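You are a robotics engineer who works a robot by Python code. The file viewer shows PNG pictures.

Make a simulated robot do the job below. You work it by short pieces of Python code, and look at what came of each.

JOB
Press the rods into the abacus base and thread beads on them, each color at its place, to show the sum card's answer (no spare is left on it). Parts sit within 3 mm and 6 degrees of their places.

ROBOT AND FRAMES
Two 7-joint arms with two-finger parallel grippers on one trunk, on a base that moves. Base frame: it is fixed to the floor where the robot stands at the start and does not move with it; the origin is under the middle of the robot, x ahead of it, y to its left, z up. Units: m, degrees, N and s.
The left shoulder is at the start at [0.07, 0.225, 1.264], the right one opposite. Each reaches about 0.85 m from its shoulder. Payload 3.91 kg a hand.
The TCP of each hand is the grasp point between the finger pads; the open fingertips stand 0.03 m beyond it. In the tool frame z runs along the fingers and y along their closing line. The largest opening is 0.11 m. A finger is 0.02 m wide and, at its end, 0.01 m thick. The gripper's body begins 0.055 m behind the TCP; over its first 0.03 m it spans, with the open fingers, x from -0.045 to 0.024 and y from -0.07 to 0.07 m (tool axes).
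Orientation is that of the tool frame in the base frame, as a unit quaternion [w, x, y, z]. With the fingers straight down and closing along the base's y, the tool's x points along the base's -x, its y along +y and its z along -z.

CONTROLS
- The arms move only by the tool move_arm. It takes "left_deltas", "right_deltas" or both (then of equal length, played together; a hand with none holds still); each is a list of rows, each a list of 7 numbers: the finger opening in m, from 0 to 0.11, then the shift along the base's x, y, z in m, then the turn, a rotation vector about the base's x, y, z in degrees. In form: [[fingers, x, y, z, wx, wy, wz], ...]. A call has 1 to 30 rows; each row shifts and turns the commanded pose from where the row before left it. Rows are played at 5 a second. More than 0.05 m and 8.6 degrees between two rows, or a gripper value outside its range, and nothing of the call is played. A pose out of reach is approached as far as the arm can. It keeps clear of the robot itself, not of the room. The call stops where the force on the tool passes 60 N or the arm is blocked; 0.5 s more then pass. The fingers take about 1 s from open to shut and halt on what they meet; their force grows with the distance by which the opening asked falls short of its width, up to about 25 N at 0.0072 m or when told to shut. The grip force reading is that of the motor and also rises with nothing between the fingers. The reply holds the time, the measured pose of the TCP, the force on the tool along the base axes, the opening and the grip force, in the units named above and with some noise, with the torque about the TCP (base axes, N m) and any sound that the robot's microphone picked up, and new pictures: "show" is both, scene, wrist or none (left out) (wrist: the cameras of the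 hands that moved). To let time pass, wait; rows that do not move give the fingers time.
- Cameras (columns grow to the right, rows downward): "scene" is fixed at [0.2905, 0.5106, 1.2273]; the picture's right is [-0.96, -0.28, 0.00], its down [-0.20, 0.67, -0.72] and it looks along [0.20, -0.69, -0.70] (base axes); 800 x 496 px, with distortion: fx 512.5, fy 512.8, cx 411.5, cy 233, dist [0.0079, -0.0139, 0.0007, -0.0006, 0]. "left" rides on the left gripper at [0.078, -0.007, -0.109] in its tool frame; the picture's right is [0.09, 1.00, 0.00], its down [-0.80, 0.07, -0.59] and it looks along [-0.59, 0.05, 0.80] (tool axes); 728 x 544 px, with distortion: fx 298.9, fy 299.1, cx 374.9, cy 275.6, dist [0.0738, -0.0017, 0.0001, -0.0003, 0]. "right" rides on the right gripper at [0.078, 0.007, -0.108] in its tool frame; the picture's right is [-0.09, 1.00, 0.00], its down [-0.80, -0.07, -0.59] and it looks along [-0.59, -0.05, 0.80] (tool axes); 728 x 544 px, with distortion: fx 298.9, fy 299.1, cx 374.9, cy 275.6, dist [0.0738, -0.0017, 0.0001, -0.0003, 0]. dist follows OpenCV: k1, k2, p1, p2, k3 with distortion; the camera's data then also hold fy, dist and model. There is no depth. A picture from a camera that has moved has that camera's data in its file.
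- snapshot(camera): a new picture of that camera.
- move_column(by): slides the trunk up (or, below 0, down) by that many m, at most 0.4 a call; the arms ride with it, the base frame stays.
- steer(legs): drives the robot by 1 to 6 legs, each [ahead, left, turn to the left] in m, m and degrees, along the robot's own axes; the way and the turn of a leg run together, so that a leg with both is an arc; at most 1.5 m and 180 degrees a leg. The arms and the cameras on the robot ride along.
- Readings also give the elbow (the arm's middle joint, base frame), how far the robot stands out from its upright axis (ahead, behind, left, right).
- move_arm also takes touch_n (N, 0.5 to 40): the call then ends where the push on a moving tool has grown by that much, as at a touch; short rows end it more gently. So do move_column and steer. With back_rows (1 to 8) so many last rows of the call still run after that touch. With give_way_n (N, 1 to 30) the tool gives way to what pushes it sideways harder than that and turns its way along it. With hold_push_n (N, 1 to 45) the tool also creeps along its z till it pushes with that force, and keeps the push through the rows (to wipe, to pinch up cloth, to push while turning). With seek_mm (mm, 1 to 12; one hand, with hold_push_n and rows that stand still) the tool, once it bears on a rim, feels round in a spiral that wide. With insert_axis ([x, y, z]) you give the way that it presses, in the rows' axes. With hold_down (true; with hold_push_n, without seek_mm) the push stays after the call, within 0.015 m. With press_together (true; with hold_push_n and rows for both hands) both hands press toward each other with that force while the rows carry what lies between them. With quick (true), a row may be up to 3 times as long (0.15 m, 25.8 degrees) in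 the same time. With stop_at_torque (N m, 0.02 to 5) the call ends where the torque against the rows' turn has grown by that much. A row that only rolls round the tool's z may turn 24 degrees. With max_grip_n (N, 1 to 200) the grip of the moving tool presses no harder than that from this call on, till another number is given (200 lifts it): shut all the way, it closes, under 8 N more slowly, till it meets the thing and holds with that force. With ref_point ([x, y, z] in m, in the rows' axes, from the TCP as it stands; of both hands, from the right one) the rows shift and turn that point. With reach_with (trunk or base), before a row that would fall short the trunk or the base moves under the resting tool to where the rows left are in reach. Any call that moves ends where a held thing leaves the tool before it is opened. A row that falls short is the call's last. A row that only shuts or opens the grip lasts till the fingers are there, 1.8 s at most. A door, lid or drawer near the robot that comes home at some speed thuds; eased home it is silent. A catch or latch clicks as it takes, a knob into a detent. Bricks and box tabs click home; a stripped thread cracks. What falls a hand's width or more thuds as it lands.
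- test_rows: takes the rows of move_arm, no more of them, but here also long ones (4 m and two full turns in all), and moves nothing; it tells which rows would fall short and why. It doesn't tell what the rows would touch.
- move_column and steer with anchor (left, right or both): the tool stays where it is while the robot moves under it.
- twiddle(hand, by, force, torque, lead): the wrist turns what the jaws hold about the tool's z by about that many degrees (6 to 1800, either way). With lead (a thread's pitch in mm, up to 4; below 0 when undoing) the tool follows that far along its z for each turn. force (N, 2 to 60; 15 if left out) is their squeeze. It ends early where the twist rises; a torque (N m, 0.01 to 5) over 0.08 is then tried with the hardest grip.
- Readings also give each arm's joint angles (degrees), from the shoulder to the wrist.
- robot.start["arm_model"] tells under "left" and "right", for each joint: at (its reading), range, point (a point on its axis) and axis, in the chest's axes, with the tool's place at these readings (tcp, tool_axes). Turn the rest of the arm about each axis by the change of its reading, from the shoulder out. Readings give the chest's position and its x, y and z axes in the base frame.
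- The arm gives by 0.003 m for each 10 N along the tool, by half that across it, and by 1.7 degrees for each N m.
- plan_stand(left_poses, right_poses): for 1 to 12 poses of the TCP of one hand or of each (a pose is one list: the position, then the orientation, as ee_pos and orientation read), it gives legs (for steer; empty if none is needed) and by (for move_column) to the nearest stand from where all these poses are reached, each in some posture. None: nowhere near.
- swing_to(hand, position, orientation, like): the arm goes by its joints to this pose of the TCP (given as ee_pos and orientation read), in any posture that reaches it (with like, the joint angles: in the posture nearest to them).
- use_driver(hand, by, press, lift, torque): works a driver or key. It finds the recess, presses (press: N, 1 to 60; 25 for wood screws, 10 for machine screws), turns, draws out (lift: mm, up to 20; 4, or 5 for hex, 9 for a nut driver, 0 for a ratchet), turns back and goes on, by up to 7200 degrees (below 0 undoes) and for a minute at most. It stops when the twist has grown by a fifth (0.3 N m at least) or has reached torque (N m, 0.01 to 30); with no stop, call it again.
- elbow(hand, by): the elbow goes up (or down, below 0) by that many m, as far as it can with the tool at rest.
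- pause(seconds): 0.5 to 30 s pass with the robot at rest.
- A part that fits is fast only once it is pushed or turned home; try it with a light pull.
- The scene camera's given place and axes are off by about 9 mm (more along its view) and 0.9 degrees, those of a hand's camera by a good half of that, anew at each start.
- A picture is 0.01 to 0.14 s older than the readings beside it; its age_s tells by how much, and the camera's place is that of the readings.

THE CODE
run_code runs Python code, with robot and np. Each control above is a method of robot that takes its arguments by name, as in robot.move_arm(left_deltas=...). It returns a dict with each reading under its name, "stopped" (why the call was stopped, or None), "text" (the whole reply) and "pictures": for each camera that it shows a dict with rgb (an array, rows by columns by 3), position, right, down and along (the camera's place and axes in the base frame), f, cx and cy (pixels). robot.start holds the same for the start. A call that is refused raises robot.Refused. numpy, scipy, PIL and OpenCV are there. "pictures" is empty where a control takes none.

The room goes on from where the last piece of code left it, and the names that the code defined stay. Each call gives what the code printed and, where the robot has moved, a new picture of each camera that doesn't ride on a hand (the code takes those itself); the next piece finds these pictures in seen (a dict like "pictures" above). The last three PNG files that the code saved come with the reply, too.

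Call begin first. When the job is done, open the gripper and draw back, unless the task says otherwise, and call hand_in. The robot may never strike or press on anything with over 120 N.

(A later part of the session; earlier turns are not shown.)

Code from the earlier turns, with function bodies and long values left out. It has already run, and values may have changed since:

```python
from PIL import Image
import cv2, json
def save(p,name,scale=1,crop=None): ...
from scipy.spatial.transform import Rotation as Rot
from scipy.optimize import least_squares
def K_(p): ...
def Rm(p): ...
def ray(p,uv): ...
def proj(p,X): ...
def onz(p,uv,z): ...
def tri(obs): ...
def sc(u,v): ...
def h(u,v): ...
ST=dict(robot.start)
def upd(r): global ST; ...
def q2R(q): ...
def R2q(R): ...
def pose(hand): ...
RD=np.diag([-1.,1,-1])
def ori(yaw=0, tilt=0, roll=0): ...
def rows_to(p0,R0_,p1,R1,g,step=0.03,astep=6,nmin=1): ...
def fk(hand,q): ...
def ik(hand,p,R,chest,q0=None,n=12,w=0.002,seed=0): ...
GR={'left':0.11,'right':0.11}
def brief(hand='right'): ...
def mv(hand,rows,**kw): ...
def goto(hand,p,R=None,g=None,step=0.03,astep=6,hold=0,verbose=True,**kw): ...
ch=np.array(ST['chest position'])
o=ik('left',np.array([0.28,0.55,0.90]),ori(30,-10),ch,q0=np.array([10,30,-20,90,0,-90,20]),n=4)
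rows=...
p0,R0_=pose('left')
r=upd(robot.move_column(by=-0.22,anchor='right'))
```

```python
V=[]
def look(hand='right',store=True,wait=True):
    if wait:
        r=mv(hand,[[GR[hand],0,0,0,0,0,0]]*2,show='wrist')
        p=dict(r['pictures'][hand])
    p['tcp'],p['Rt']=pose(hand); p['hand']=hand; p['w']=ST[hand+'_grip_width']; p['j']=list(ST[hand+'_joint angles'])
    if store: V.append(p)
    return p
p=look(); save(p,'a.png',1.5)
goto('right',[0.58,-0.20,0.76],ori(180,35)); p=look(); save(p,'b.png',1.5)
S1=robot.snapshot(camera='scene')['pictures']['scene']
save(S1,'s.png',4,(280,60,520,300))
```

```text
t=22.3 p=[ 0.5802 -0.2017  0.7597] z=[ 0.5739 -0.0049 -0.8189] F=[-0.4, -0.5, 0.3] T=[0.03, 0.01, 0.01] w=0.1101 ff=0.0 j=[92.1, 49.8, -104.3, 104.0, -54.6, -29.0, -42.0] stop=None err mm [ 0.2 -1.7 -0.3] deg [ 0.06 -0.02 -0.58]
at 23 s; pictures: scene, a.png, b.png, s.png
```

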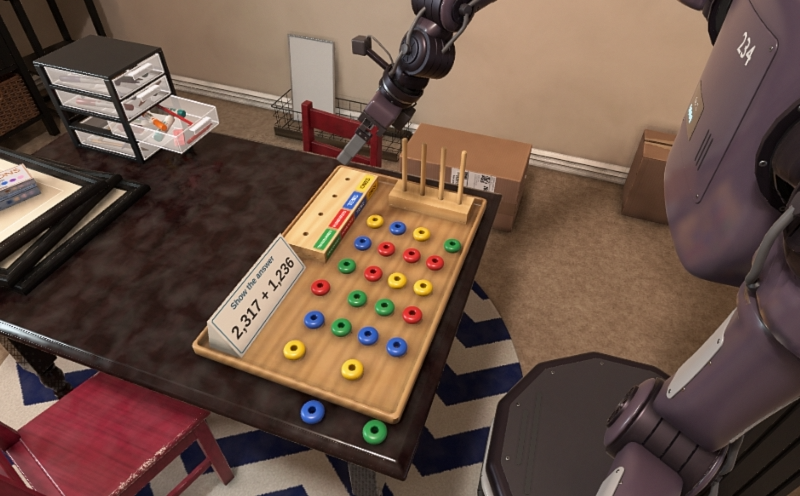

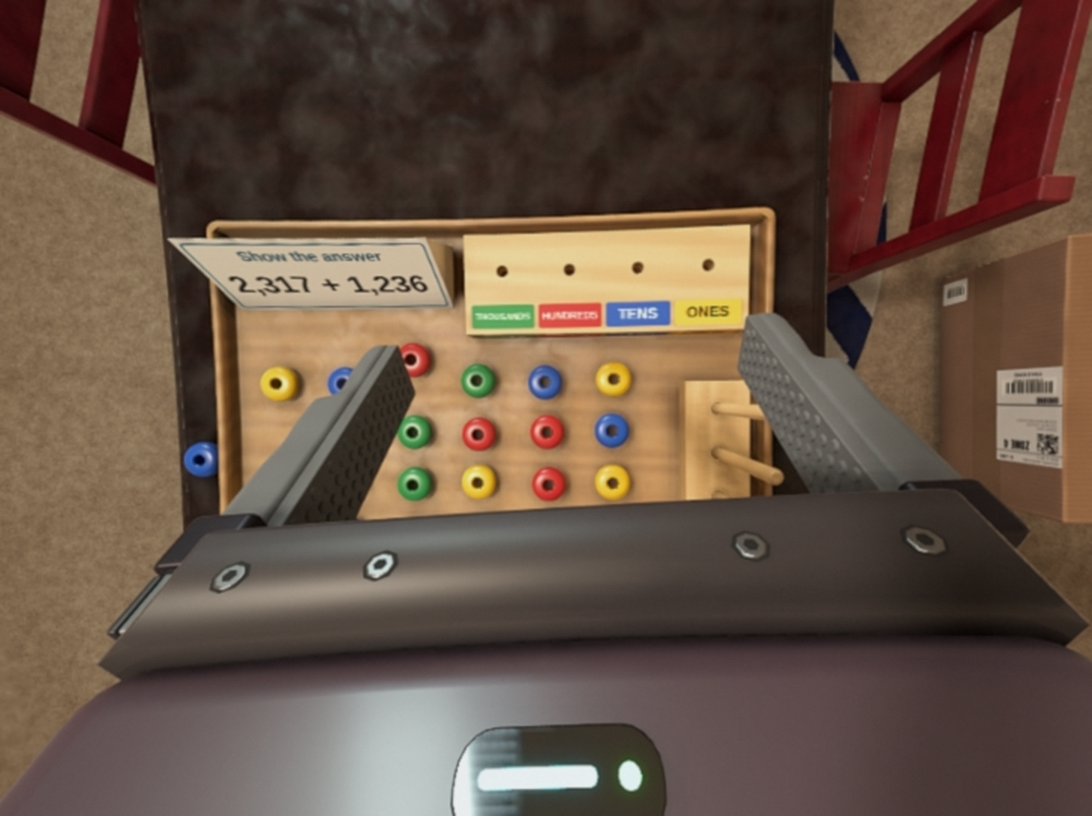

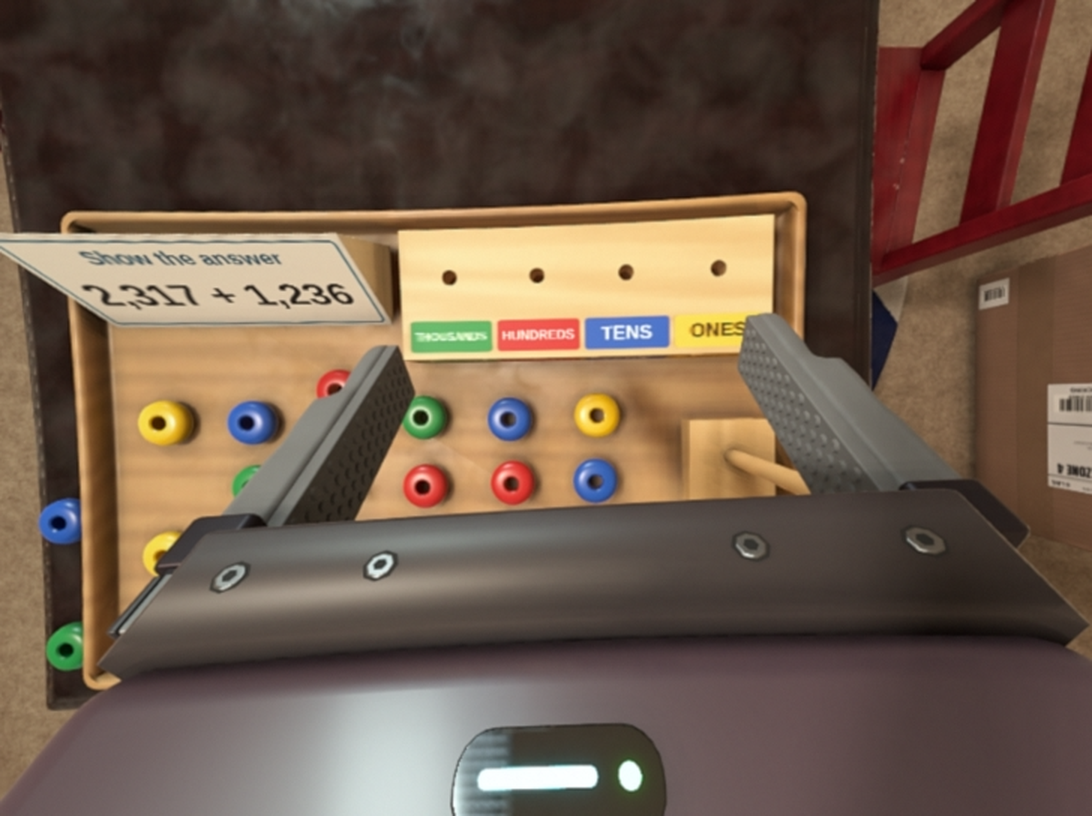

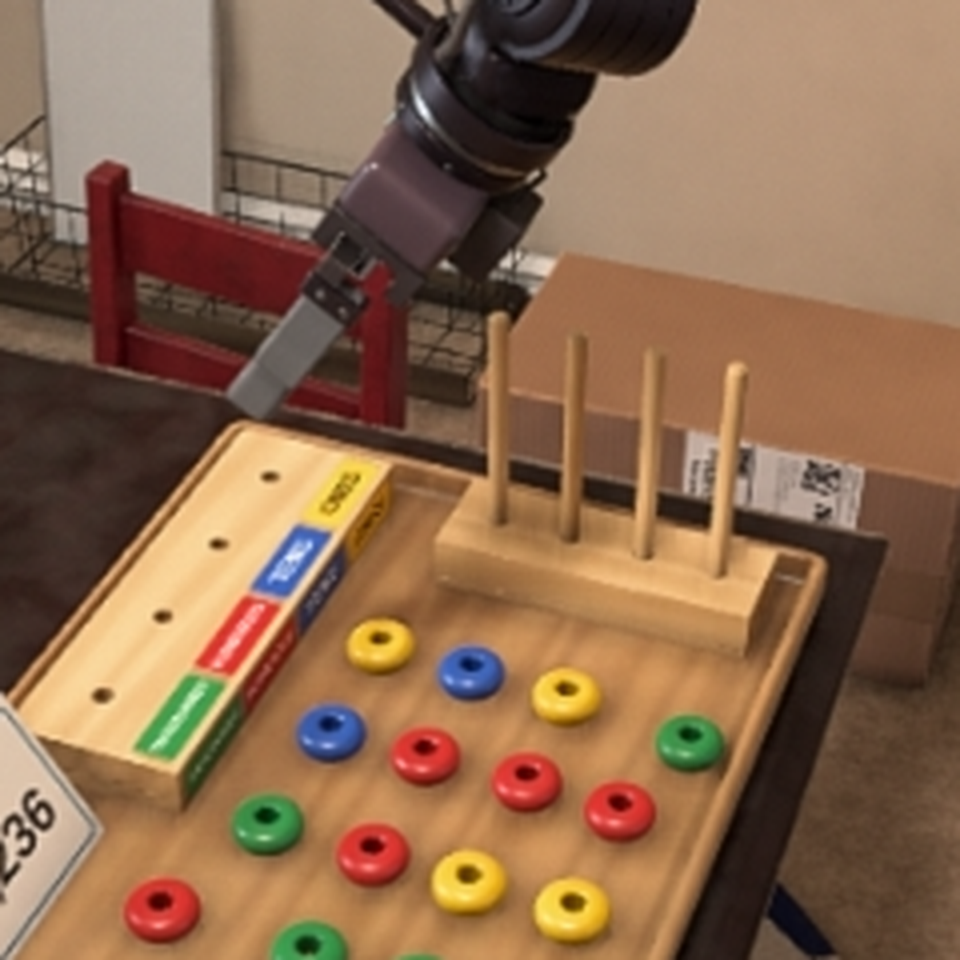

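```python
print('cam in scene',proj(S1,V[-1]['position']),proj(S1,V[-1]['tcp']))
plan=[([0.62,-0.17,0.70],(180,35,0)),([0.60,-0.10,0.72],(165,20,0)),([0.52,-0.10,0.70],(180,35,0)),([0.47,-0.02,0.70],(195,30,0)),
      ([0.50,0.0,0.74],(215,40,0)),([0.46,-0.10,0.76],(180,25,0)),([0.47,-0.18,0.78],(150,30,0)),([0.52,-0.25,0.78],(170,45,0)),
      ([0.58,-0.28,0.78],(195,40,15)),([0.58,-0.14,0.76],(180,40,-18)),([0.60,-0.20,0.78],(180,10,0)),([0.47,-0.27,0.78],(180,30,0))]
for pp,o in plan:
    p0,R0_=pose('right'); rows=rows_to(p0,R0_,pp,ori(*o),0.11)
    t=robot.test_rows(right_deltas=rows)['text']
    if 'every row' not in t: print(pp,o,t); continue
    goto('right',pp,ori(*o),hold=2); look()
def mont(ps,name,cols=3,scale=0.7,crop=(0,0,728,380)):
    ims=[Image.fromarray(np.asarray(p['rgb'] if isinstance(p,dict) else p).astype(np.uint8)) for p in ps]
    if crop: ims=[i.crop(crop) for i in ims]
    w,h_=int(ims[0].width*scale),int(ims[0].height*scale)
    M=Image.new('RGB',(w*cols,h_*((len(ims)+cols-1)//cols)))
    for k,i in enumerate(ims): M.paste(i.resize((w,h_),Image.LANCZOS),(k%cols*w,k//cols*h_))
    M.save(name)
mont(V[2:],'m.png')
```

```text
cam in scene [362.7444  39.2356] [366.8386 118.1597]
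t=24.1 p=[ 0.62   -0.1697  0.7012] z=[ 0.5723 -0.0031 -0.82  ] F=[0.1, 0.4, -0.8] T=[-0.01, -0.01, 0.03] w=0.1101 ff=0.1 j=[87.2, 38.1, -109.1, 89.7, -45.3, -28.5, -44.7] stop=None err mm [0.  0.3 1.2] deg [-0.04  0.09 -0.25]
t=25.9 p=[ 0.6    -0.1001  0.7194] z=[ 0.3345 -0.0852 -0.9385] F=[0.4, -0.5, -0.8] T=[-0.03, -0.01, 0.01] w=0.1101 ff=0.1 j=[86.8, 20.9, -99.3, 75.9, -71.5, -19.0, -21.3] stop=None err mm [ 0.  -0.1 -0.6] deg [ 0.13 -0.23  0.2 ]
t=28.8 p=[ 0.521  -0.1021  0.6993] z=[ 0.5708 -0.0006 -0.8211] F=[0.4, -0.6, 0.3] T=[0.03, -0.03, 0.0] w=0.1101 ff=0.1 j=[84.9, 34.5, -106.9, 106.6, -57.8, -42.0, -25.1] stop=None err mm [ 1.  -2.1 -0.7] deg [ 0.03  0.2  -0.11]
t=30.6 p=[ 0.4709 -0.0178  0.6984] z=[ 0.4843  0.1252 -0.8659] F=[0.2, 0.1, -0.1] T=[0.02, 0.0, -0.03] w=0.1101 ff=0.2 j=[83.9, 25.3, -104.8, 108.3, -61.1, -37.9, -28.8] stop=None err mm [ 0.9  2.2 -1.6] deg [-0.35 -0.11  0.14]
t=32.7 p=[0.4984 0.0008 0.7402] z=[ 0.5261  0.3726 -0.7645] F=[-1.0, -0.1, 0.0] T=[0.0, 0.02, 0.0] w=0.1101 ff=0.1 j=[89.9, 34.2, -109.5, 112.4, -37.3, -31.5, -60.2] stop=None err mm [-1.6  0.8  0.2] deg [ 0.07 -0.12  0.32]
t=35.0 p=[ 0.4597 -0.1023  0.7614] z=[ 0.4255  0.     -0.905 ] F=[-0.3, 0.0, -0.4] T=[0.04, 0.01, -0.02] w=0.1101 ff=0.1 j=[96.9, 35.4, -105.4, 118.6, -73.6, -25.4, -8.6] stop=None err mm [-0.3 -2.3  1.4] deg [-0.   -0.18  0.  ]
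t=37.2 p=[ 0.4692 -0.1786  0.7791] z=[ 0.4356 -0.2416 -0.8671] F=[0.1, 0.8, 0.9] T=[-0.01, -0.01, 0.02] w=0.1101 ff=0.1 j=[114.6, 31.1, -123.9, 120.0, -74.3, -19.0, 25.7] stop=None err mm [-0.8  1.4 -0.9] deg [ 0.38 -0.07  0.36]
t=39.6 p=[ 0.5213 -0.2516  0.7784] z=[ 0.6966 -0.1274 -0.706 ] F=[-0.5, 0.8, 0.0] T=[0.03, -0.01, 0.0] w=0.1101 ff=0.0 j=[109.3, 58.5, -126.5, 122.4, -48.8, -43.6, -27.3] stop=None err mm [ 1.3 -1.6 -1.6] deg [ 0.12 -0.11 -0.5 ]
t=42.6 p=[ 0.5806 -0.2789  0.7795] z=[ 0.5326  0.4117 -0.7395] F=[-0.2, 0.2, 0.3] T=[0.0, 0.0, 0.02] w=0.1101 ff=0.1 j=[103.5, 69.2, -120.3, 100.2, -29.7, 6.5, -77.8] stop=None err mm [ 0.6  1.1 -0.5] deg [-0.21 -0.21  0.4 ]
t=46.0 p=[ 0.582  -0.1391  0.7601] z=[ 0.6097 -0.3112 -0.7289] F=[0.6, 0.0, 0.8] T=[0.01, 0.01, -0.02] w=0.1101 ff=0.0 j=[98.5, 20.6, -115.0, 94.4, -76.1, -36.0, -7.4] stop=None err mm [2.  0.9 0.1] deg [-0.08  0.08 -0.11]
t=48.3 p=[ 0.5962 -0.2002  0.7803] z=[ 0.1753  0.0013 -0.9845] F=[-0.1, -0.6, 0.1] T=[0.01, -0.04, -0.01] w=0.1101 ff=0.0 j=[100.1, 33.6, -107.4, 78.3, -72.7, 3.7, -44.5] stop=None err mm [-3.8 -0.2  0.3] deg [ 0.15 -0.1  -0.45]
t=51.1 p=[ 0.4704 -0.2705  0.7809] z=[ 0.4969 -0.0072 -0.8678] F=[0.8, 0.0, -0.6] T=[-0.01, -0.02, 0.02] w=0.1101 ff=0.0 j=[102.8, 72.2, -110.5, 125.4, -61.7, -24.7, -42.3] stop=None err mm [ 0.4 -0.5  0.9] deg [-0.47  0.2  -0.01]
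at 52 s; pictures: scene, m.png
```

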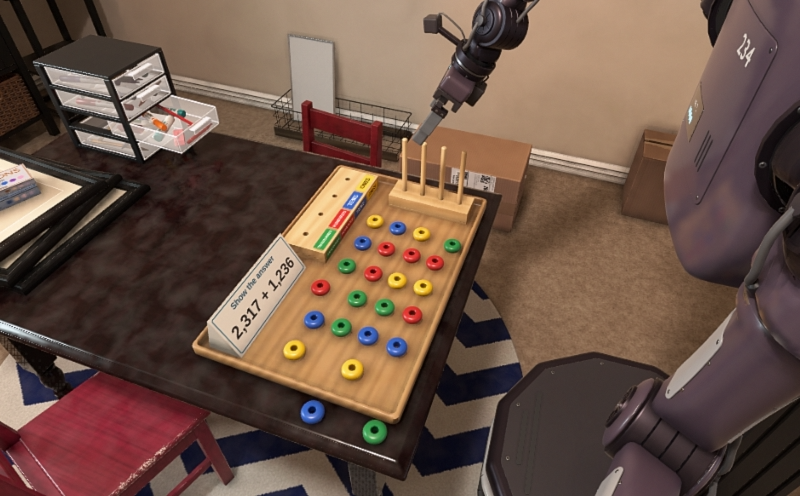

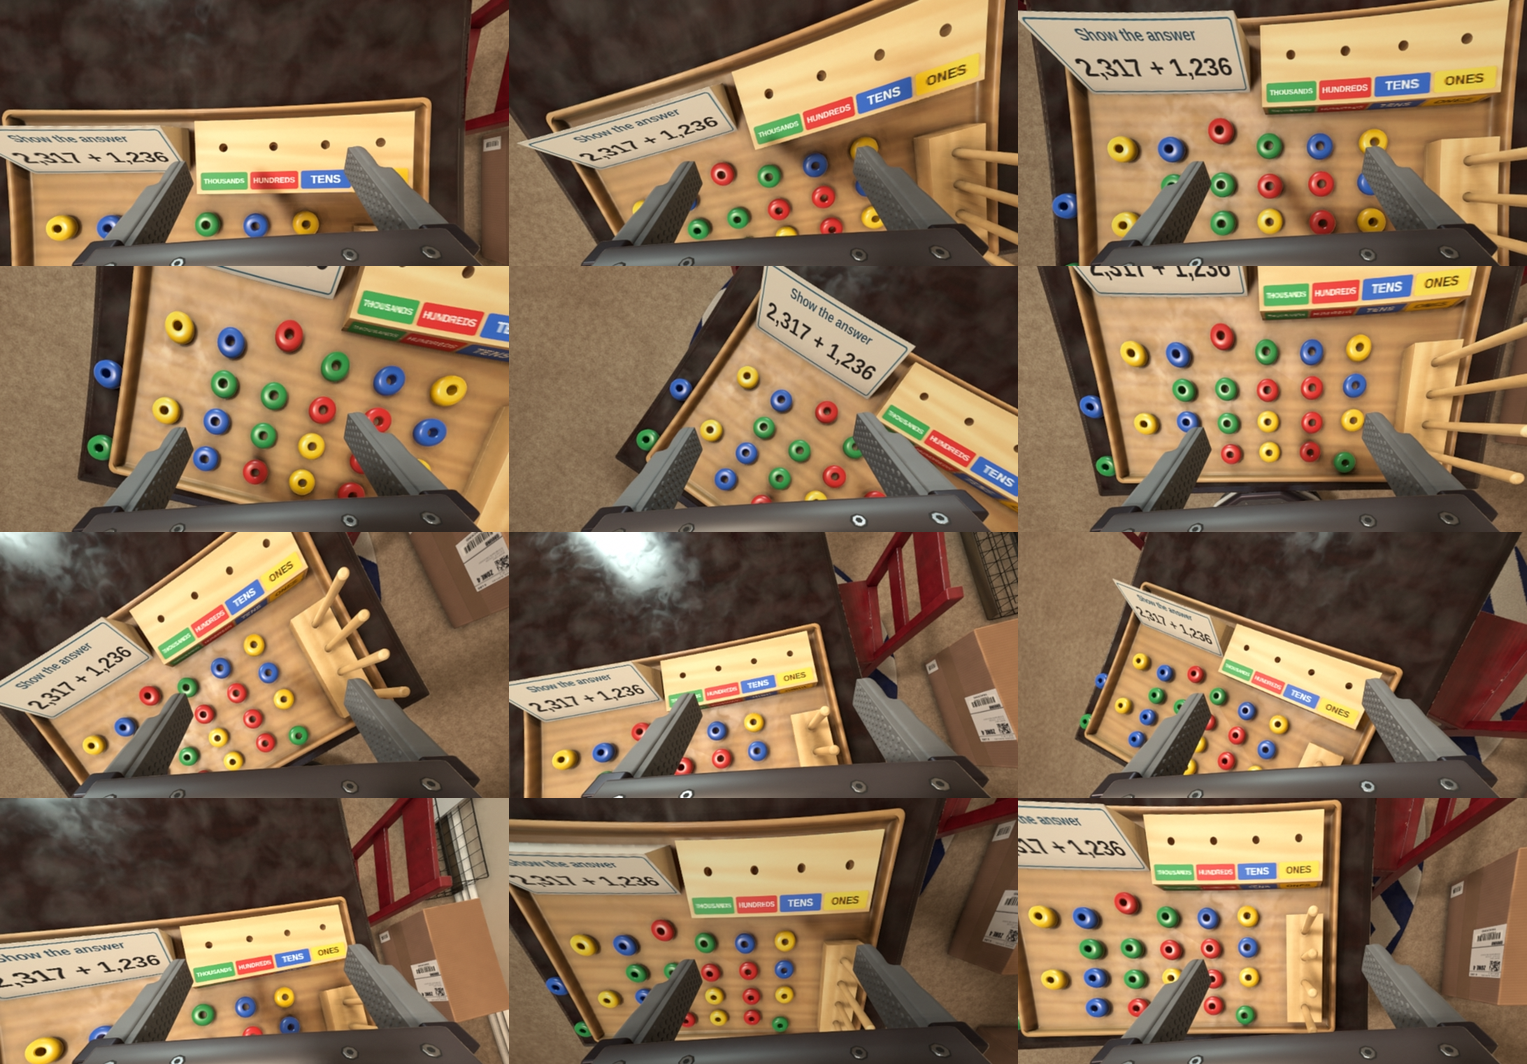

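```python
def masks(rgb):
    hsv=cv2.cvtColor(rgb,cv2.COLOR_RGB2HSV).astype(int);H,S,Vv=hsv[...,0],hsv[...,1],hsv[...,2]
    return {'g':(H>45)&(H<90)&(S>70)&(Vv>35),'b':(H>100)&(H<125)&(S>90)&(Vv>50),
            'r':((H<5)|(H>170))&(S>120)&(Vv>70),'y':(H>19)&(H<32)&(S>150)&(Vv>100)}
def det_beads(p,up=3,zb=0.55):
    rgb=cv2.resize(np.asarray(p['rgb']).astype(np.uint8),None,fx=up,fy=up,interpolation=cv2.INTER_CUBIC)
    out=[]
    for c,m in masks(rgb).items():
        m=cv2.morphologyEx(m.astype(np.uint8),cv2.MORPH_CLOSE,np.ones((5,5),np.uint8))
        m=cv2.morphologyEx(m,cv2.MORPH_OPEN,np.ones((3,3),np.uint8))
        for k in cv2.findContours(m,cv2.RETR_EXTERNAL,cv2.CHAIN_APPROX_NONE)[0]:
            a=cv2.contourArea(k)
            if a<120*up*up or len(k)<20: continue
            pts=(k[:,0,:]+.5)/up-.5
            if pts.min()<1 or pts[:,0].max()>p['rgb'].shape[1]-2: continue
            (cx,cy),(A,B),an=cv2.fitEllipse(pts.astype(np.float32))
            t=np.radians(an);d=pts-[cx,cy];u=d@[np.cos(t),np.sin(t)];v=d@[-np.sin(t),np.cos(t)]
            e=np.std(np.hypot(u/(A/2),v/(B/2)))
            if e<0.03 and A/B>0.55: out.append(dict(c=c,uv=np.array([cx,cy]),ax=(A,B),e=e,pts=pts))
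    return out
def det_dark(p,uv,r=14):
    g=np.asarray(p['rgb']).astype(float).mean(2); u,v=int(round(uv[0])),int(round(uv[1]))
    if u<r or v<r or u>=g.shape[1]-r or v>=g.shape[0]-r: return None
    w=g[v-r:v+r+1,u-r:u+r+1]; bg=np.median(w)
    if bg<140: return None
    W=cv2.resize(w,None,fx=4,fy=4,interpolation=cv2.INTER_CUBIC)
    m=(W<bg*0.72).astype(np.uint8); n,l,s,c=cv2.connectedComponentsWithStats(m)
    best=None
    for i in range(1,n):
        x,y,ww,hh,a=s[i]
        if x==0 or y==0 or x+ww>=m.shape[1] or y+hh>=m.shape[0] or a<16*8: continue
        if best is None or a>best[1]: best=((c[i]+.5)/4-.5+[u-r,v-r],a/16)
    return best
DB=[det_beads(p) for p in V]
print([len(d) for d in DB])
# landmarks from the last view
LM=[];LC=[]
for i in [13,7,5,6]:
    for d in DB[i]:
        X=onz(V[i],d['uv'],0.548)
        if all(np.linalg.norm(X-Y)>0.025 for Y in LM): LM.append(X);LC.append(d['c'])
H0=[onz(V[1],h(*uv),0.565) for uv in [(449,277),(537,275),(626,272),(718,268)]]
for X,c in zip(LM,LC): print(c,X)
print(H0)
```

```text
[11, 7, 3, 7, 12, 16, 8, 18, 13, 6, 11, 4, 17, 15]
g [ 0.4029 -0.1932  0.548 ]
g [ 0.4805 -0.0082  0.548 ]
g [0.5354 0.0536 0.548 ]
g [ 0.5328 -0.0118  0.548 ]
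g [ 0.5798 -0.0796  0.548 ]
b [0.4354 0.0623 0.548 ]
b [0.487  0.0559 0.548 ]
b [ 0.521  -0.2094  0.548 ]
b [ 0.5734 -0.1466  0.548 ]
b [0.5853 0.0525 0.548 ]
r [ 0.4241 -0.1382  0.548 ]
r [ 0.526  -0.0769  0.548 ]
r [ 0.6048 -0.0164  0.548 ]
y [ 0.5718 -0.2139  0.548 ]
y [0.5902 0.1178 0.548 ]
r [ 0.431  -0.0091  0.548 ]
r [ 0.4729 -0.1465  0.548 ]
r [ 0.5255 -0.1489  0.548 ]
y [ 0.43   -0.0735  0.548 ]
y [ 0.4713 -0.2105  0.548 ]
y [ 0.4789 -0.0773  0.548 ]
[array([ 0.6782, -0.1173,  0.565 ]), array([ 0.6742, -0.1815,  0.565 ]), array([ 0.6703, -0.2455,  0.565 ]), array([ 0.6665, -0.3096,  0.565 ])]
at 52 s; pictures: none, as the robot has not moved
```

```python
LM.append(onz(V[5],np.array([165/0.7,(410-266)/0.7]),0.548));LC.append('y')
print(LM[-1])
NB=len(LM); X0=np.array(LM+H0)
obs=[]
for i,p in enumerate(V):
    for d in DB[i]:
        X=onz(p,d['uv'],0.548); k=np.argmin(np.linalg.norm(X0[:NB]-X,axis=1))
        if np.linalg.norm(X0[k]-X)<0.02 and LC[k]==d['c']: obs.append((i,k,d['uv']))
    for k in range(4):
        b=det_dark(p,proj(p,H0[k]))
        if b: obs.append((i,NB+k,b[0]))
print(len(obs))
# nominal mount from data
Tc=np.mean([p['Rt'].T@(np.array(p['position'])-p['tcp']) for p in V],0); Rc=Rot.from_matrix([p['Rt'].T@Rm(p) for p in V]).mean().as_matrix()
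print(Tc,Rc, np.std([p['Rt'].T@(np.array(p['position'])-p['tcp']) for p in V],0))
def cam(p,he,dp=None):
    # camera with corrected mount (in camera frame), optional pose correction
    R=Rm(p); q=dict(p); pos=np.array(p['position'])+R@he[:3]; R=R@Rot.from_rotvec(he[3:6]).as_matrix()
    if dp is not None:
        D=Rot.from_rotvec(dp[3:]).as_matrix(); pos=p['tcp']+dp[:3]+D@(pos-p['tcp']); R=D@R
    q['position']=pos;q['right'],q['down'],q['along']=R.T
    return q
def BA(V,obs,X0,he0=np.zeros(6),sp=0.0006,sr=0.002):
    byv={}
    for i,k,uv in obs: byv.setdefault(i,[]).append((k,uv))
    nv=len(V)
    def f(x):
        he=x[:6];X=x[6:6+X0.size].reshape(-1,3);dp=x[6+X0.size:].reshape(-1,6);r=[]
        for i,l in byv.items():
            c=cam(V[i],he,dp[i]); r.append((proj(c,X[[k for k,_ in l]])-np.array([uv for _,uv in l])).ravel()/0.4)
        r.append((dp/np.r_[[sp]*3,[sr]*3]).ravel()); r.append(he/np.r_[[.004]*3,[.01]*3]); r.append((X-X0).ravel()/0.1)
        return np.concatenate(r)
    r=least_squares(f,np.r_[he0,X0.ravel(),np.zeros(nv*6)],loss='soft_l1',f_scale=1.5,x_scale=0.001)
    x=r.x; cov=np.linalg.inv(r.jac.T@r.jac)
    return x[:6],x[6:6+X0.size].reshape(-1,3),x[6+X0.size:].reshape(-1,6),r.fun[:2*len(obs)]*0.4,np.sqrt(np.diag(cov))
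HE,X1,DP,res,sd=BA(V,obs,X0)
print('HE',HE[:3]*1000,np.degrees(HE[3:]),'sd',sd[:3]*1000,np.degrees(sd[3:6]))
print('rms',np.sqrt(np.mean(res**2)),np.abs(res).max())
print(np.c_[DP[:,:3]*1000,np.degrees(DP[:,3:])].round(2))
for k in range(len(X1)): print(k,(LC+['H']*4)[k],X1[k],(sd[6+3*k:9+3*k]*1000).round(1))
```

```text
[0.4887 0.1229 0.548 ]
189
[ 0.0775  0.007  -0.1091] [[-0.0881 -0.8012 -0.5919]
 [ 0.9961 -0.0716 -0.0514]
 [-0.0012 -0.5941  0.8044]] [0.0007 0.001  0.0007]
HE [-1.4072 -1.9607  7.5343] [-0.5406 -0.4509  0.0244] sd [1.0359 0.8918 1.3173] [0.1313 0.1141 0.1289]
rms 0.08442364580155752 0.8094534103395858
[[-0.18  0.23 -0.18  0.05  0.04  0.02]
 [ 0.07  0.31  0.06  0.05 -0.01  0.01]
 [-0.51  0.32  0.07 -0.    0.03 -0.02]
 [ 0.    0.26 -0.49  0.03  0.   -0.01]
 [ 0.55 -0.11  0.33 -0.05 -0.06  0.  ]
 [ 0.46  0.38 -0.37  0.09 -0.02 -0.06]
 [ 0.08 -0.22  0.03 -0.03 -0.01 -0.02]
 [-0.15 -0.02  0.21  0.02  0.01  0.02]
 [-0.33  0.1  -0.2   0.01  0.07 -0.01]
 [ 0.13 -0.64 -0.12 -0.07 -0.01  0.03]
 [-0.81  0.47  0.15  0.06  0.09  0.07]
 [ 0.15  0.1  -0.2   0.01 -0.01 -0.03]
 [ 0.05 -0.85  0.56 -0.08  0.02  0.04]
 [ 0.35 -0.72  0.15 -0.06 -0.07  0.  ]]
0 g [ 0.4027 -0.1906  0.5468] [0.9 0.8 1.7]
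1 g [ 0.4793 -0.0075  0.5465] [0.8 0.9 1.5]
2 g [0.5338 0.0539 0.5462] [0.8 1.  1.5]
3 g [ 0.531  -0.0115  0.5466] [0.8 0.9 1.4]
4 g [ 0.5772 -0.079   0.5465] [0.8 0.9 1.3]
5 b [0.4346 0.0634 0.5463] [0.8 1.  1.6]
6 b [0.4858 0.0566 0.5462] [0.8 1.  1.6]
7 b [ 0.5192 -0.2069  0.5464] [0.8 0.8 1.3]
8 b [ 0.5708 -0.1451  0.5464] [0.8 0.9 1.3]
9 b [0.5832 0.0525 0.5462] [0.9 1.  1.5]
10 r [ 0.4235 -0.1362  0.5463] [0.8 0.8 1.7]
11 r [ 0.5243 -0.0758  0.5462] [0.8 0.9 1.3]
12 r [ 0.6022 -0.0163  0.5463] [0.9 1.  1.4]
13 y [ 0.5689 -0.2115  0.5475] [0.8 0.9 1.3]
14 y [0.588  0.1171 0.5467] [0.9 1.2 1.6]
15 r [ 0.429  -0.0056  0.5455] [0.9 1.  2.8]
16 r [ 0.4703 -0.1414  0.5458] [0.8 0.8 1.5]
17 r [ 0.5219 -0.1437  0.5462] [0.8 0.8 1.4]
18 y [ 0.4285 -0.0694  0.547 ] [0.8 0.8 1.7]
19 y [ 0.4693 -0.2037  0.5474] [0.9 0.9 1.7]
20 y [ 0.4773 -0.0716  0.5472] [0.8 0.9 1.6]
21 y [0.4884 0.1224 0.5477] [32.7 65.  68.6]
22 H [ 0.6742 -0.1152  0.5684] [0.9 1.  1.3]
23 H [ 0.6703 -0.177   0.5685] [0.9 1.  1.3]
24 H [ 0.6664 -0.2389  0.5686] [0.9 1.  1.3]
25 H [ 0.6627 -0.3007  0.5686] [1.  1.  1.4]
at 52 s; pictures: none, as the robot has not moved
```

```python
def savg(camname,n=6):
    ps=[robot.snapshot(camera=camname)['pictures'][camname] for _ in range(n)]
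    p=dict(ps[0]); p['rgb']=np.mean([np.asarray(q['rgb'],float) for q in ps],0).round().astype(np.uint8); return p
S2=savg('scene')
import copy
def det_scene(p):
    return det_beads(p)
ds=det_beads(S2); so=[]
for d in ds:
    X=onz(S2,d['uv'],0.546); k=np.argmin(np.linalg.norm(X1[:NB]-X,axis=1))
    if np.linalg.norm(X1[k]-X)<0.032 and LC[k]==d['c'] and k!=21 and LC[k]!='y': so.append((k,d['uv']))
for k,uv in zip(range(22,26),[sc(376,311),sc(422,252),sc(464,198),sc(502,148)]):
    b=det_dark(S2,uv,7); print(b)
    if b: so.append((k,b[0]))
def f(x): return np.r_[np.concatenate([proj(cam(S2,x),X1[k])-uv for k,uv in so])/0.3,x/np.r_[[.01]*3,[.02]*3]]
r=least_squares(f,np.zeros(6),loss='soft_l1',x_scale=.001); SE=r.x; print(len(so),SE[:3]*1000,np.degrees(SE[3:]),np.round(r.fun[:-6]*.3,1))
SC=cam(S2,SE)
save(S2,'s.png',9,(375,125,485,235))
save(V[7],'a.png',5,(540,60,728,320))
save(V[8],'b.png',5,(400,30,620,280))
```

```text
(array([305.0951, 233.376 ]), np.float64(15.6875))
(array([320.2202, 213.6339]), np.float64(12.3125))
(array([334.1954, 195.5661]), np.float64(10.875))
(array([347.0283, 178.75  ]), np.float64(9.375))
15 [  2.2047  -0.6741 -13.6098] [ 1.2825  0.5792 -0.7039] [ 0.   0.1 -0.  -0.1 -0.  -0.   0.  -0.  -0.  -0.1  0.  -0.  -0.1  0.  -0.1 -0.1  0.1  0.2 -0.  -0.  -0.  -0.   0.1  0.1  0.1  0.   0.  -0.1 -0.1
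  0. ]
at 52 s; pictures: s.png, a.png, b.png
```

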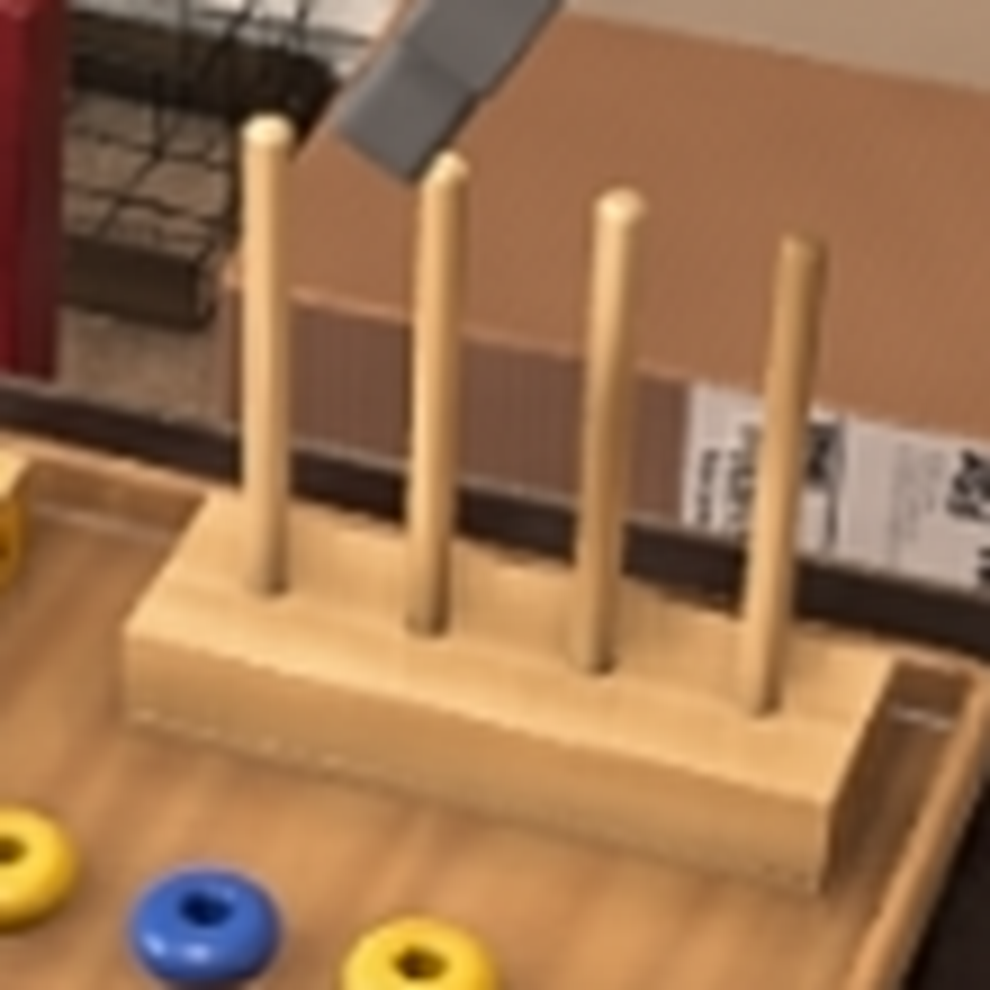

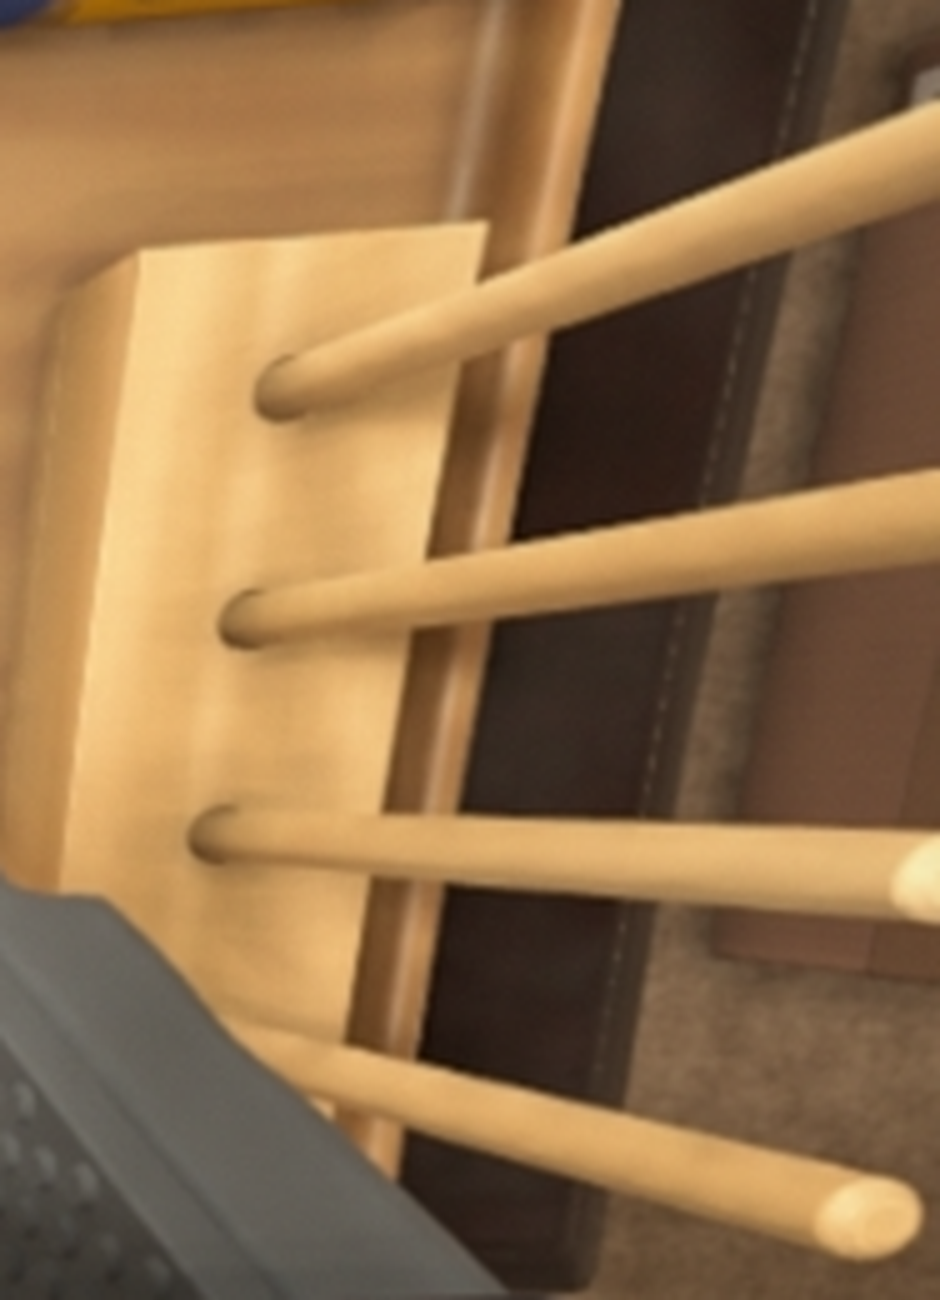

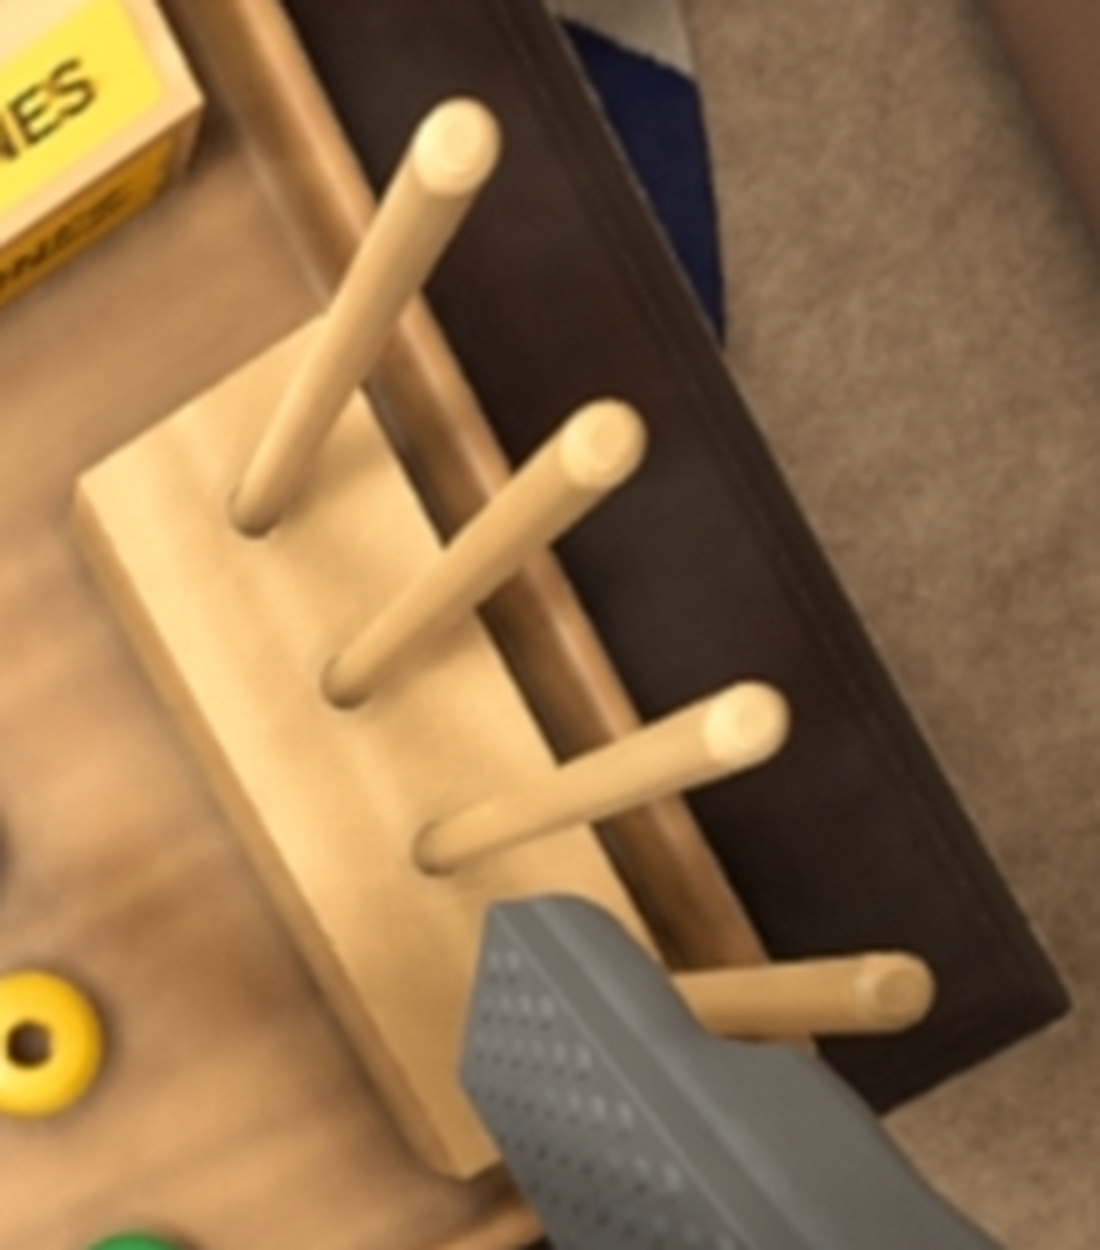

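```python
C=[cam(p,HE,dp) for p,dp in zip(V,DP)]
def z(u,v,o,s): return np.array([o[0]+(u+.5)/s-.5,o[1]+(v+.5)/s-.5])
zs=lambda u,v:z(u,v,(375,125),9); za=lambda u,v:z(u,v,(540,60),5); zb=lambda u,v:z(u,v,(400,30),5)
tops=[[(SC,zs(803,243)),(C[7],za(877,1219)),(C[8],zb(898,992))],[(SC,zs(620,200)),(C[8],zb(755,722))],[(SC,zs(445,162)),(C[8],zb(607,440))],[(SC,zs(268,124)),(C[8],zb(460,141))]]
feet=[None,[(SC,zs(595,660)),(C[7],za(220,834)),(C[8],zb(440,848))],[(SC,zs(428,622)),(C[7],za(249,619)),(C[8],zb(347,682))],[(SC,zs(266,583)),(C[7],za(283,389)),(C[8],zb(255,511))]]
RT=[]
for t,f_ in zip(tops,feet):
    X,e=tri(t); RT.append(X); print('top',X,np.round(e,1),'foot',tri(f_) if f_ else None)
print('holder corner',tri([(SC,zs(125,630)),(C[7],za(139,250)),(C[8],zb(78,482))]))
print('holder corner low',onz(SC,zs(125,720),0.539), tri([(SC,zs(127,720)),(C[7],za(62,295))]))
# bead diameter, hole diameter
for i in (2,4,5):
    for d in DB[i]:
        if np.linalg.norm(d['uv']-[375,275])<130:
            X=onz(C[i],d['pts'],0.5463); c=X.mean(0); dd=np.linalg.norm(X-c,axis=1); print(i,d['c'],c,'r',dd.mean().round(4),dd.min().round(4))
for k in range(22,26):
    b=det_dark(C[2],proj(C[2],X1[k])); print('hole d',2*np.sqrt(b[1]/np.pi)*((X1[k]-C[2]['position'])@C[2]['along'])/299)
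print('rod d',(88/5)*((RT[3]-C[8]['position'])@C[8]['along'])/299)
save(V[4],'a.png',6,(330,170,490,340))
```

```text
top [ 0.4142 -0.2954  0.6931] [0.2 0.3 0.8] foot None
top [ 0.4543 -0.2974  0.6943] [0.2 0.6] foot (array([ 0.454 , -0.2979,  0.5685]), [0.3571496051694031, 0.4954041579997607, 0.2968830161027281])
top [ 0.4941 -0.2998  0.6942] [0.1 0.3] foot (array([ 0.4942, -0.2995,  0.5689]), [0.21254332772781354, 0.3821277145910343, 0.11046704222254067])
top [ 0.5342 -0.3019  0.6946] [0.  0.1] foot (array([ 0.534 , -0.3013,  0.5696]), [0.11319900055848423, 0.5263189286259616, 0.21877713296704634])
holder corner (array([ 0.5601, -0.275 ,  0.5693]), [0.12112592415356349, 0.4903572093832904, 0.18945478402359592])
holder corner low [ 0.5616 -0.2788  0.539 ] (array([ 0.5605, -0.2759,  0.5416]), [0.1907887014332461, 0.4373646064708376])
2 g [ 0.5771 -0.079   0.5463] r 0.0162 0.0159
2 b [ 0.5708 -0.1452  0.5463] r 0.0159 0.0151
4 g [ 0.4794 -0.0074  0.5463] r 0.0165 0.016
4 g [ 0.531  -0.0113  0.5463] r 0.0164 0.0154
4 g [ 0.5773 -0.079   0.5463] r 0.0163 0.0159
4 b [ 0.5706 -0.1452  0.5463] r 0.0161 0.0157
4 r [ 0.4703 -0.1414  0.5463] r 0.0162 0.0154
4 r [ 0.5242 -0.0758  0.5463] r 0.0161 0.0157
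4 r [ 0.5217 -0.1436  0.5463] r 0.0162 0.0159
4 r [ 0.602  -0.0163  0.5463] r 0.0162 0.0156
4 y [ 0.4769 -0.0716  0.5463] r 0.017 0.0163
5 g [ 0.4791 -0.0074  0.5463] r 0.0164 0.016
5 g [ 0.5308 -0.0114  0.5463] r 0.0164 0.0161
5 g [0.5336 0.0538 0.5463] r 0.0165 0.0162
5 b [0.4346 0.0634 0.5463] r 0.0163 0.0157
5 b [0.4858 0.0565 0.5463] r 0.0163 0.0157
5 r [ 0.4291 -0.0057  0.5463] r 0.0162 0.0155
5 r [ 0.5241 -0.0756  0.5463] r 0.0162 0.0157
5 y [ 0.4282 -0.0696  0.5463] r 0.0168 0.016
5 y [ 0.4772 -0.0718  0.5463] r 0.017 0.0167
hole d 0.010858152445145403
hole d 0.010783189543802547
hole d 0.010830993832882259
hole d 0.011210503456194136
rod d 0.01130661391938077
at 52 s; pictures: a.png
```

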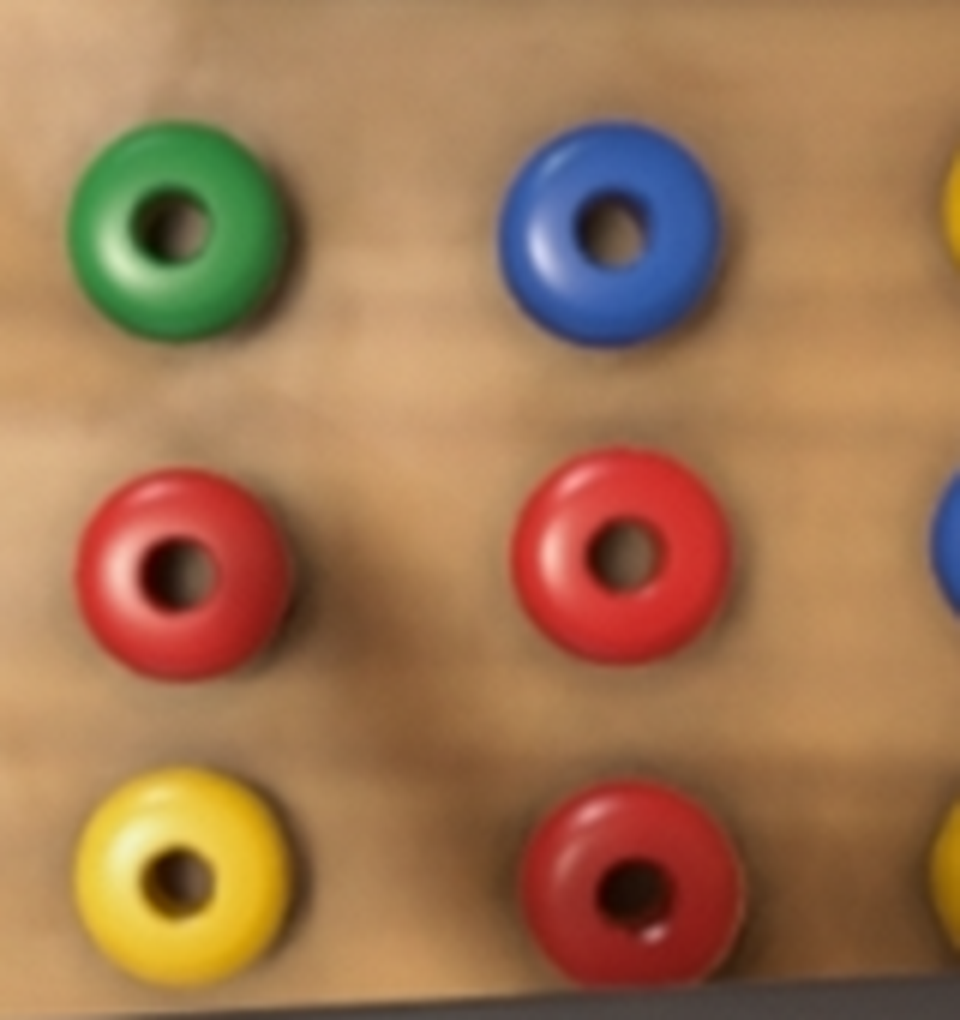

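```python
from PIL import ImageDraw
def draw(p,name,crop,s,pts=(),lines=(),circ=()):
    im=Image.fromarray(np.asarray(p['rgb']).astype(np.uint8)).crop(crop); im=im.resize((int(im.width*s),int(im.height*s)),Image.BICUBIC); d=ImageDraw.Draw(im)
    T=lambda X:(proj(p,X)+.5-np.array(crop[:2]))*s-.5
    for X,col in pts:
        u,v=T(np.array(X)); d.line([u-5,v,u+5,v],fill=col); d.line([u,v-5,u,v+5],fill=col)
    for L,col in lines: d.line([tuple(a) for a in T(np.array(L))],fill=col)
    for X,r,col in circ:
        a=np.linspace(0,2*np.pi,40); d.line([tuple(b) for b in T(np.array(X)+r*np.c_[np.cos(a),np.sin(a),0*a])],fill=col)
    if name: im.save(name)
    return im
def toolcam(p,he=None):
    he=HE if he is None else he
    q=dict(p); q['position']=Tc; q['right'],q['down'],q['along']=Rc.T
    return cam(q,he)
def fing(w):
    L=[]
    for s in(-1,1):
        y=s*w/2; L.append(([[0.01,y,-0.02],[0.01,y,0.03],[-0.01,y,0.03],[-0.01,y,-0.02]],'red'))
    return L
goto('right',[0.62,-0.20,0.74],ori(177,35))
FV=[]
for w in (0.05,0.032,0.01,0.0):
    mv('right',[[w,0,0,0,0,0,0]]*5); p=look(store=False); FV.append(p); print(p['w'])
def stack(ims,name,cols=2):
    w,h_=ims[0].size; M=Image.new('RGB',(w*cols,h_*((len(ims)+cols-1)//cols)))
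    for k,i in enumerate(ims): M.paste(i,(k%cols*w,k//cols*h_))
    M.save(name)
stack([draw(toolcam(p),None,(290,195,470,345),4,lines=fing(p['w']),pts=[([0,0,0],'cyan')]) for p in FV],'a.png')
S3=cam(savg('scene',3),SE); c=cam(FV[-1],HE); P,R=pose('right')
draw(S3,'s.png',(290,30,440,190),6,pts=[(c['position'],'red'),(P,'cyan')],lines=[([P+R@np.array(a) for a in [[.01,.01,-.02],[.01,.01,.03],[-.01,.01,.03],[-.01,.01,-.02]]*np.array([1,-1,1])],'red')])
```

```text
t=53.9 p=[ 0.6215 -0.2009  0.7396] z=[ 0.5717 -0.0245 -0.8201] F=[-0.7, 0.4, -0.5] T=[0.01, -0.01, 0.01] w=0.1101 ff=0.1 j=[94.1, 42.5, -111.2, 93.1, -48.8, -25.1, -41.2] stop=None err mm [ 1.5 -0.9 -0.4] deg [0.32 0.08 0.1 ]
0.0501
0.0323
0.0104
0.0
at 63 s; pictures: scene, a.png, s.png
```

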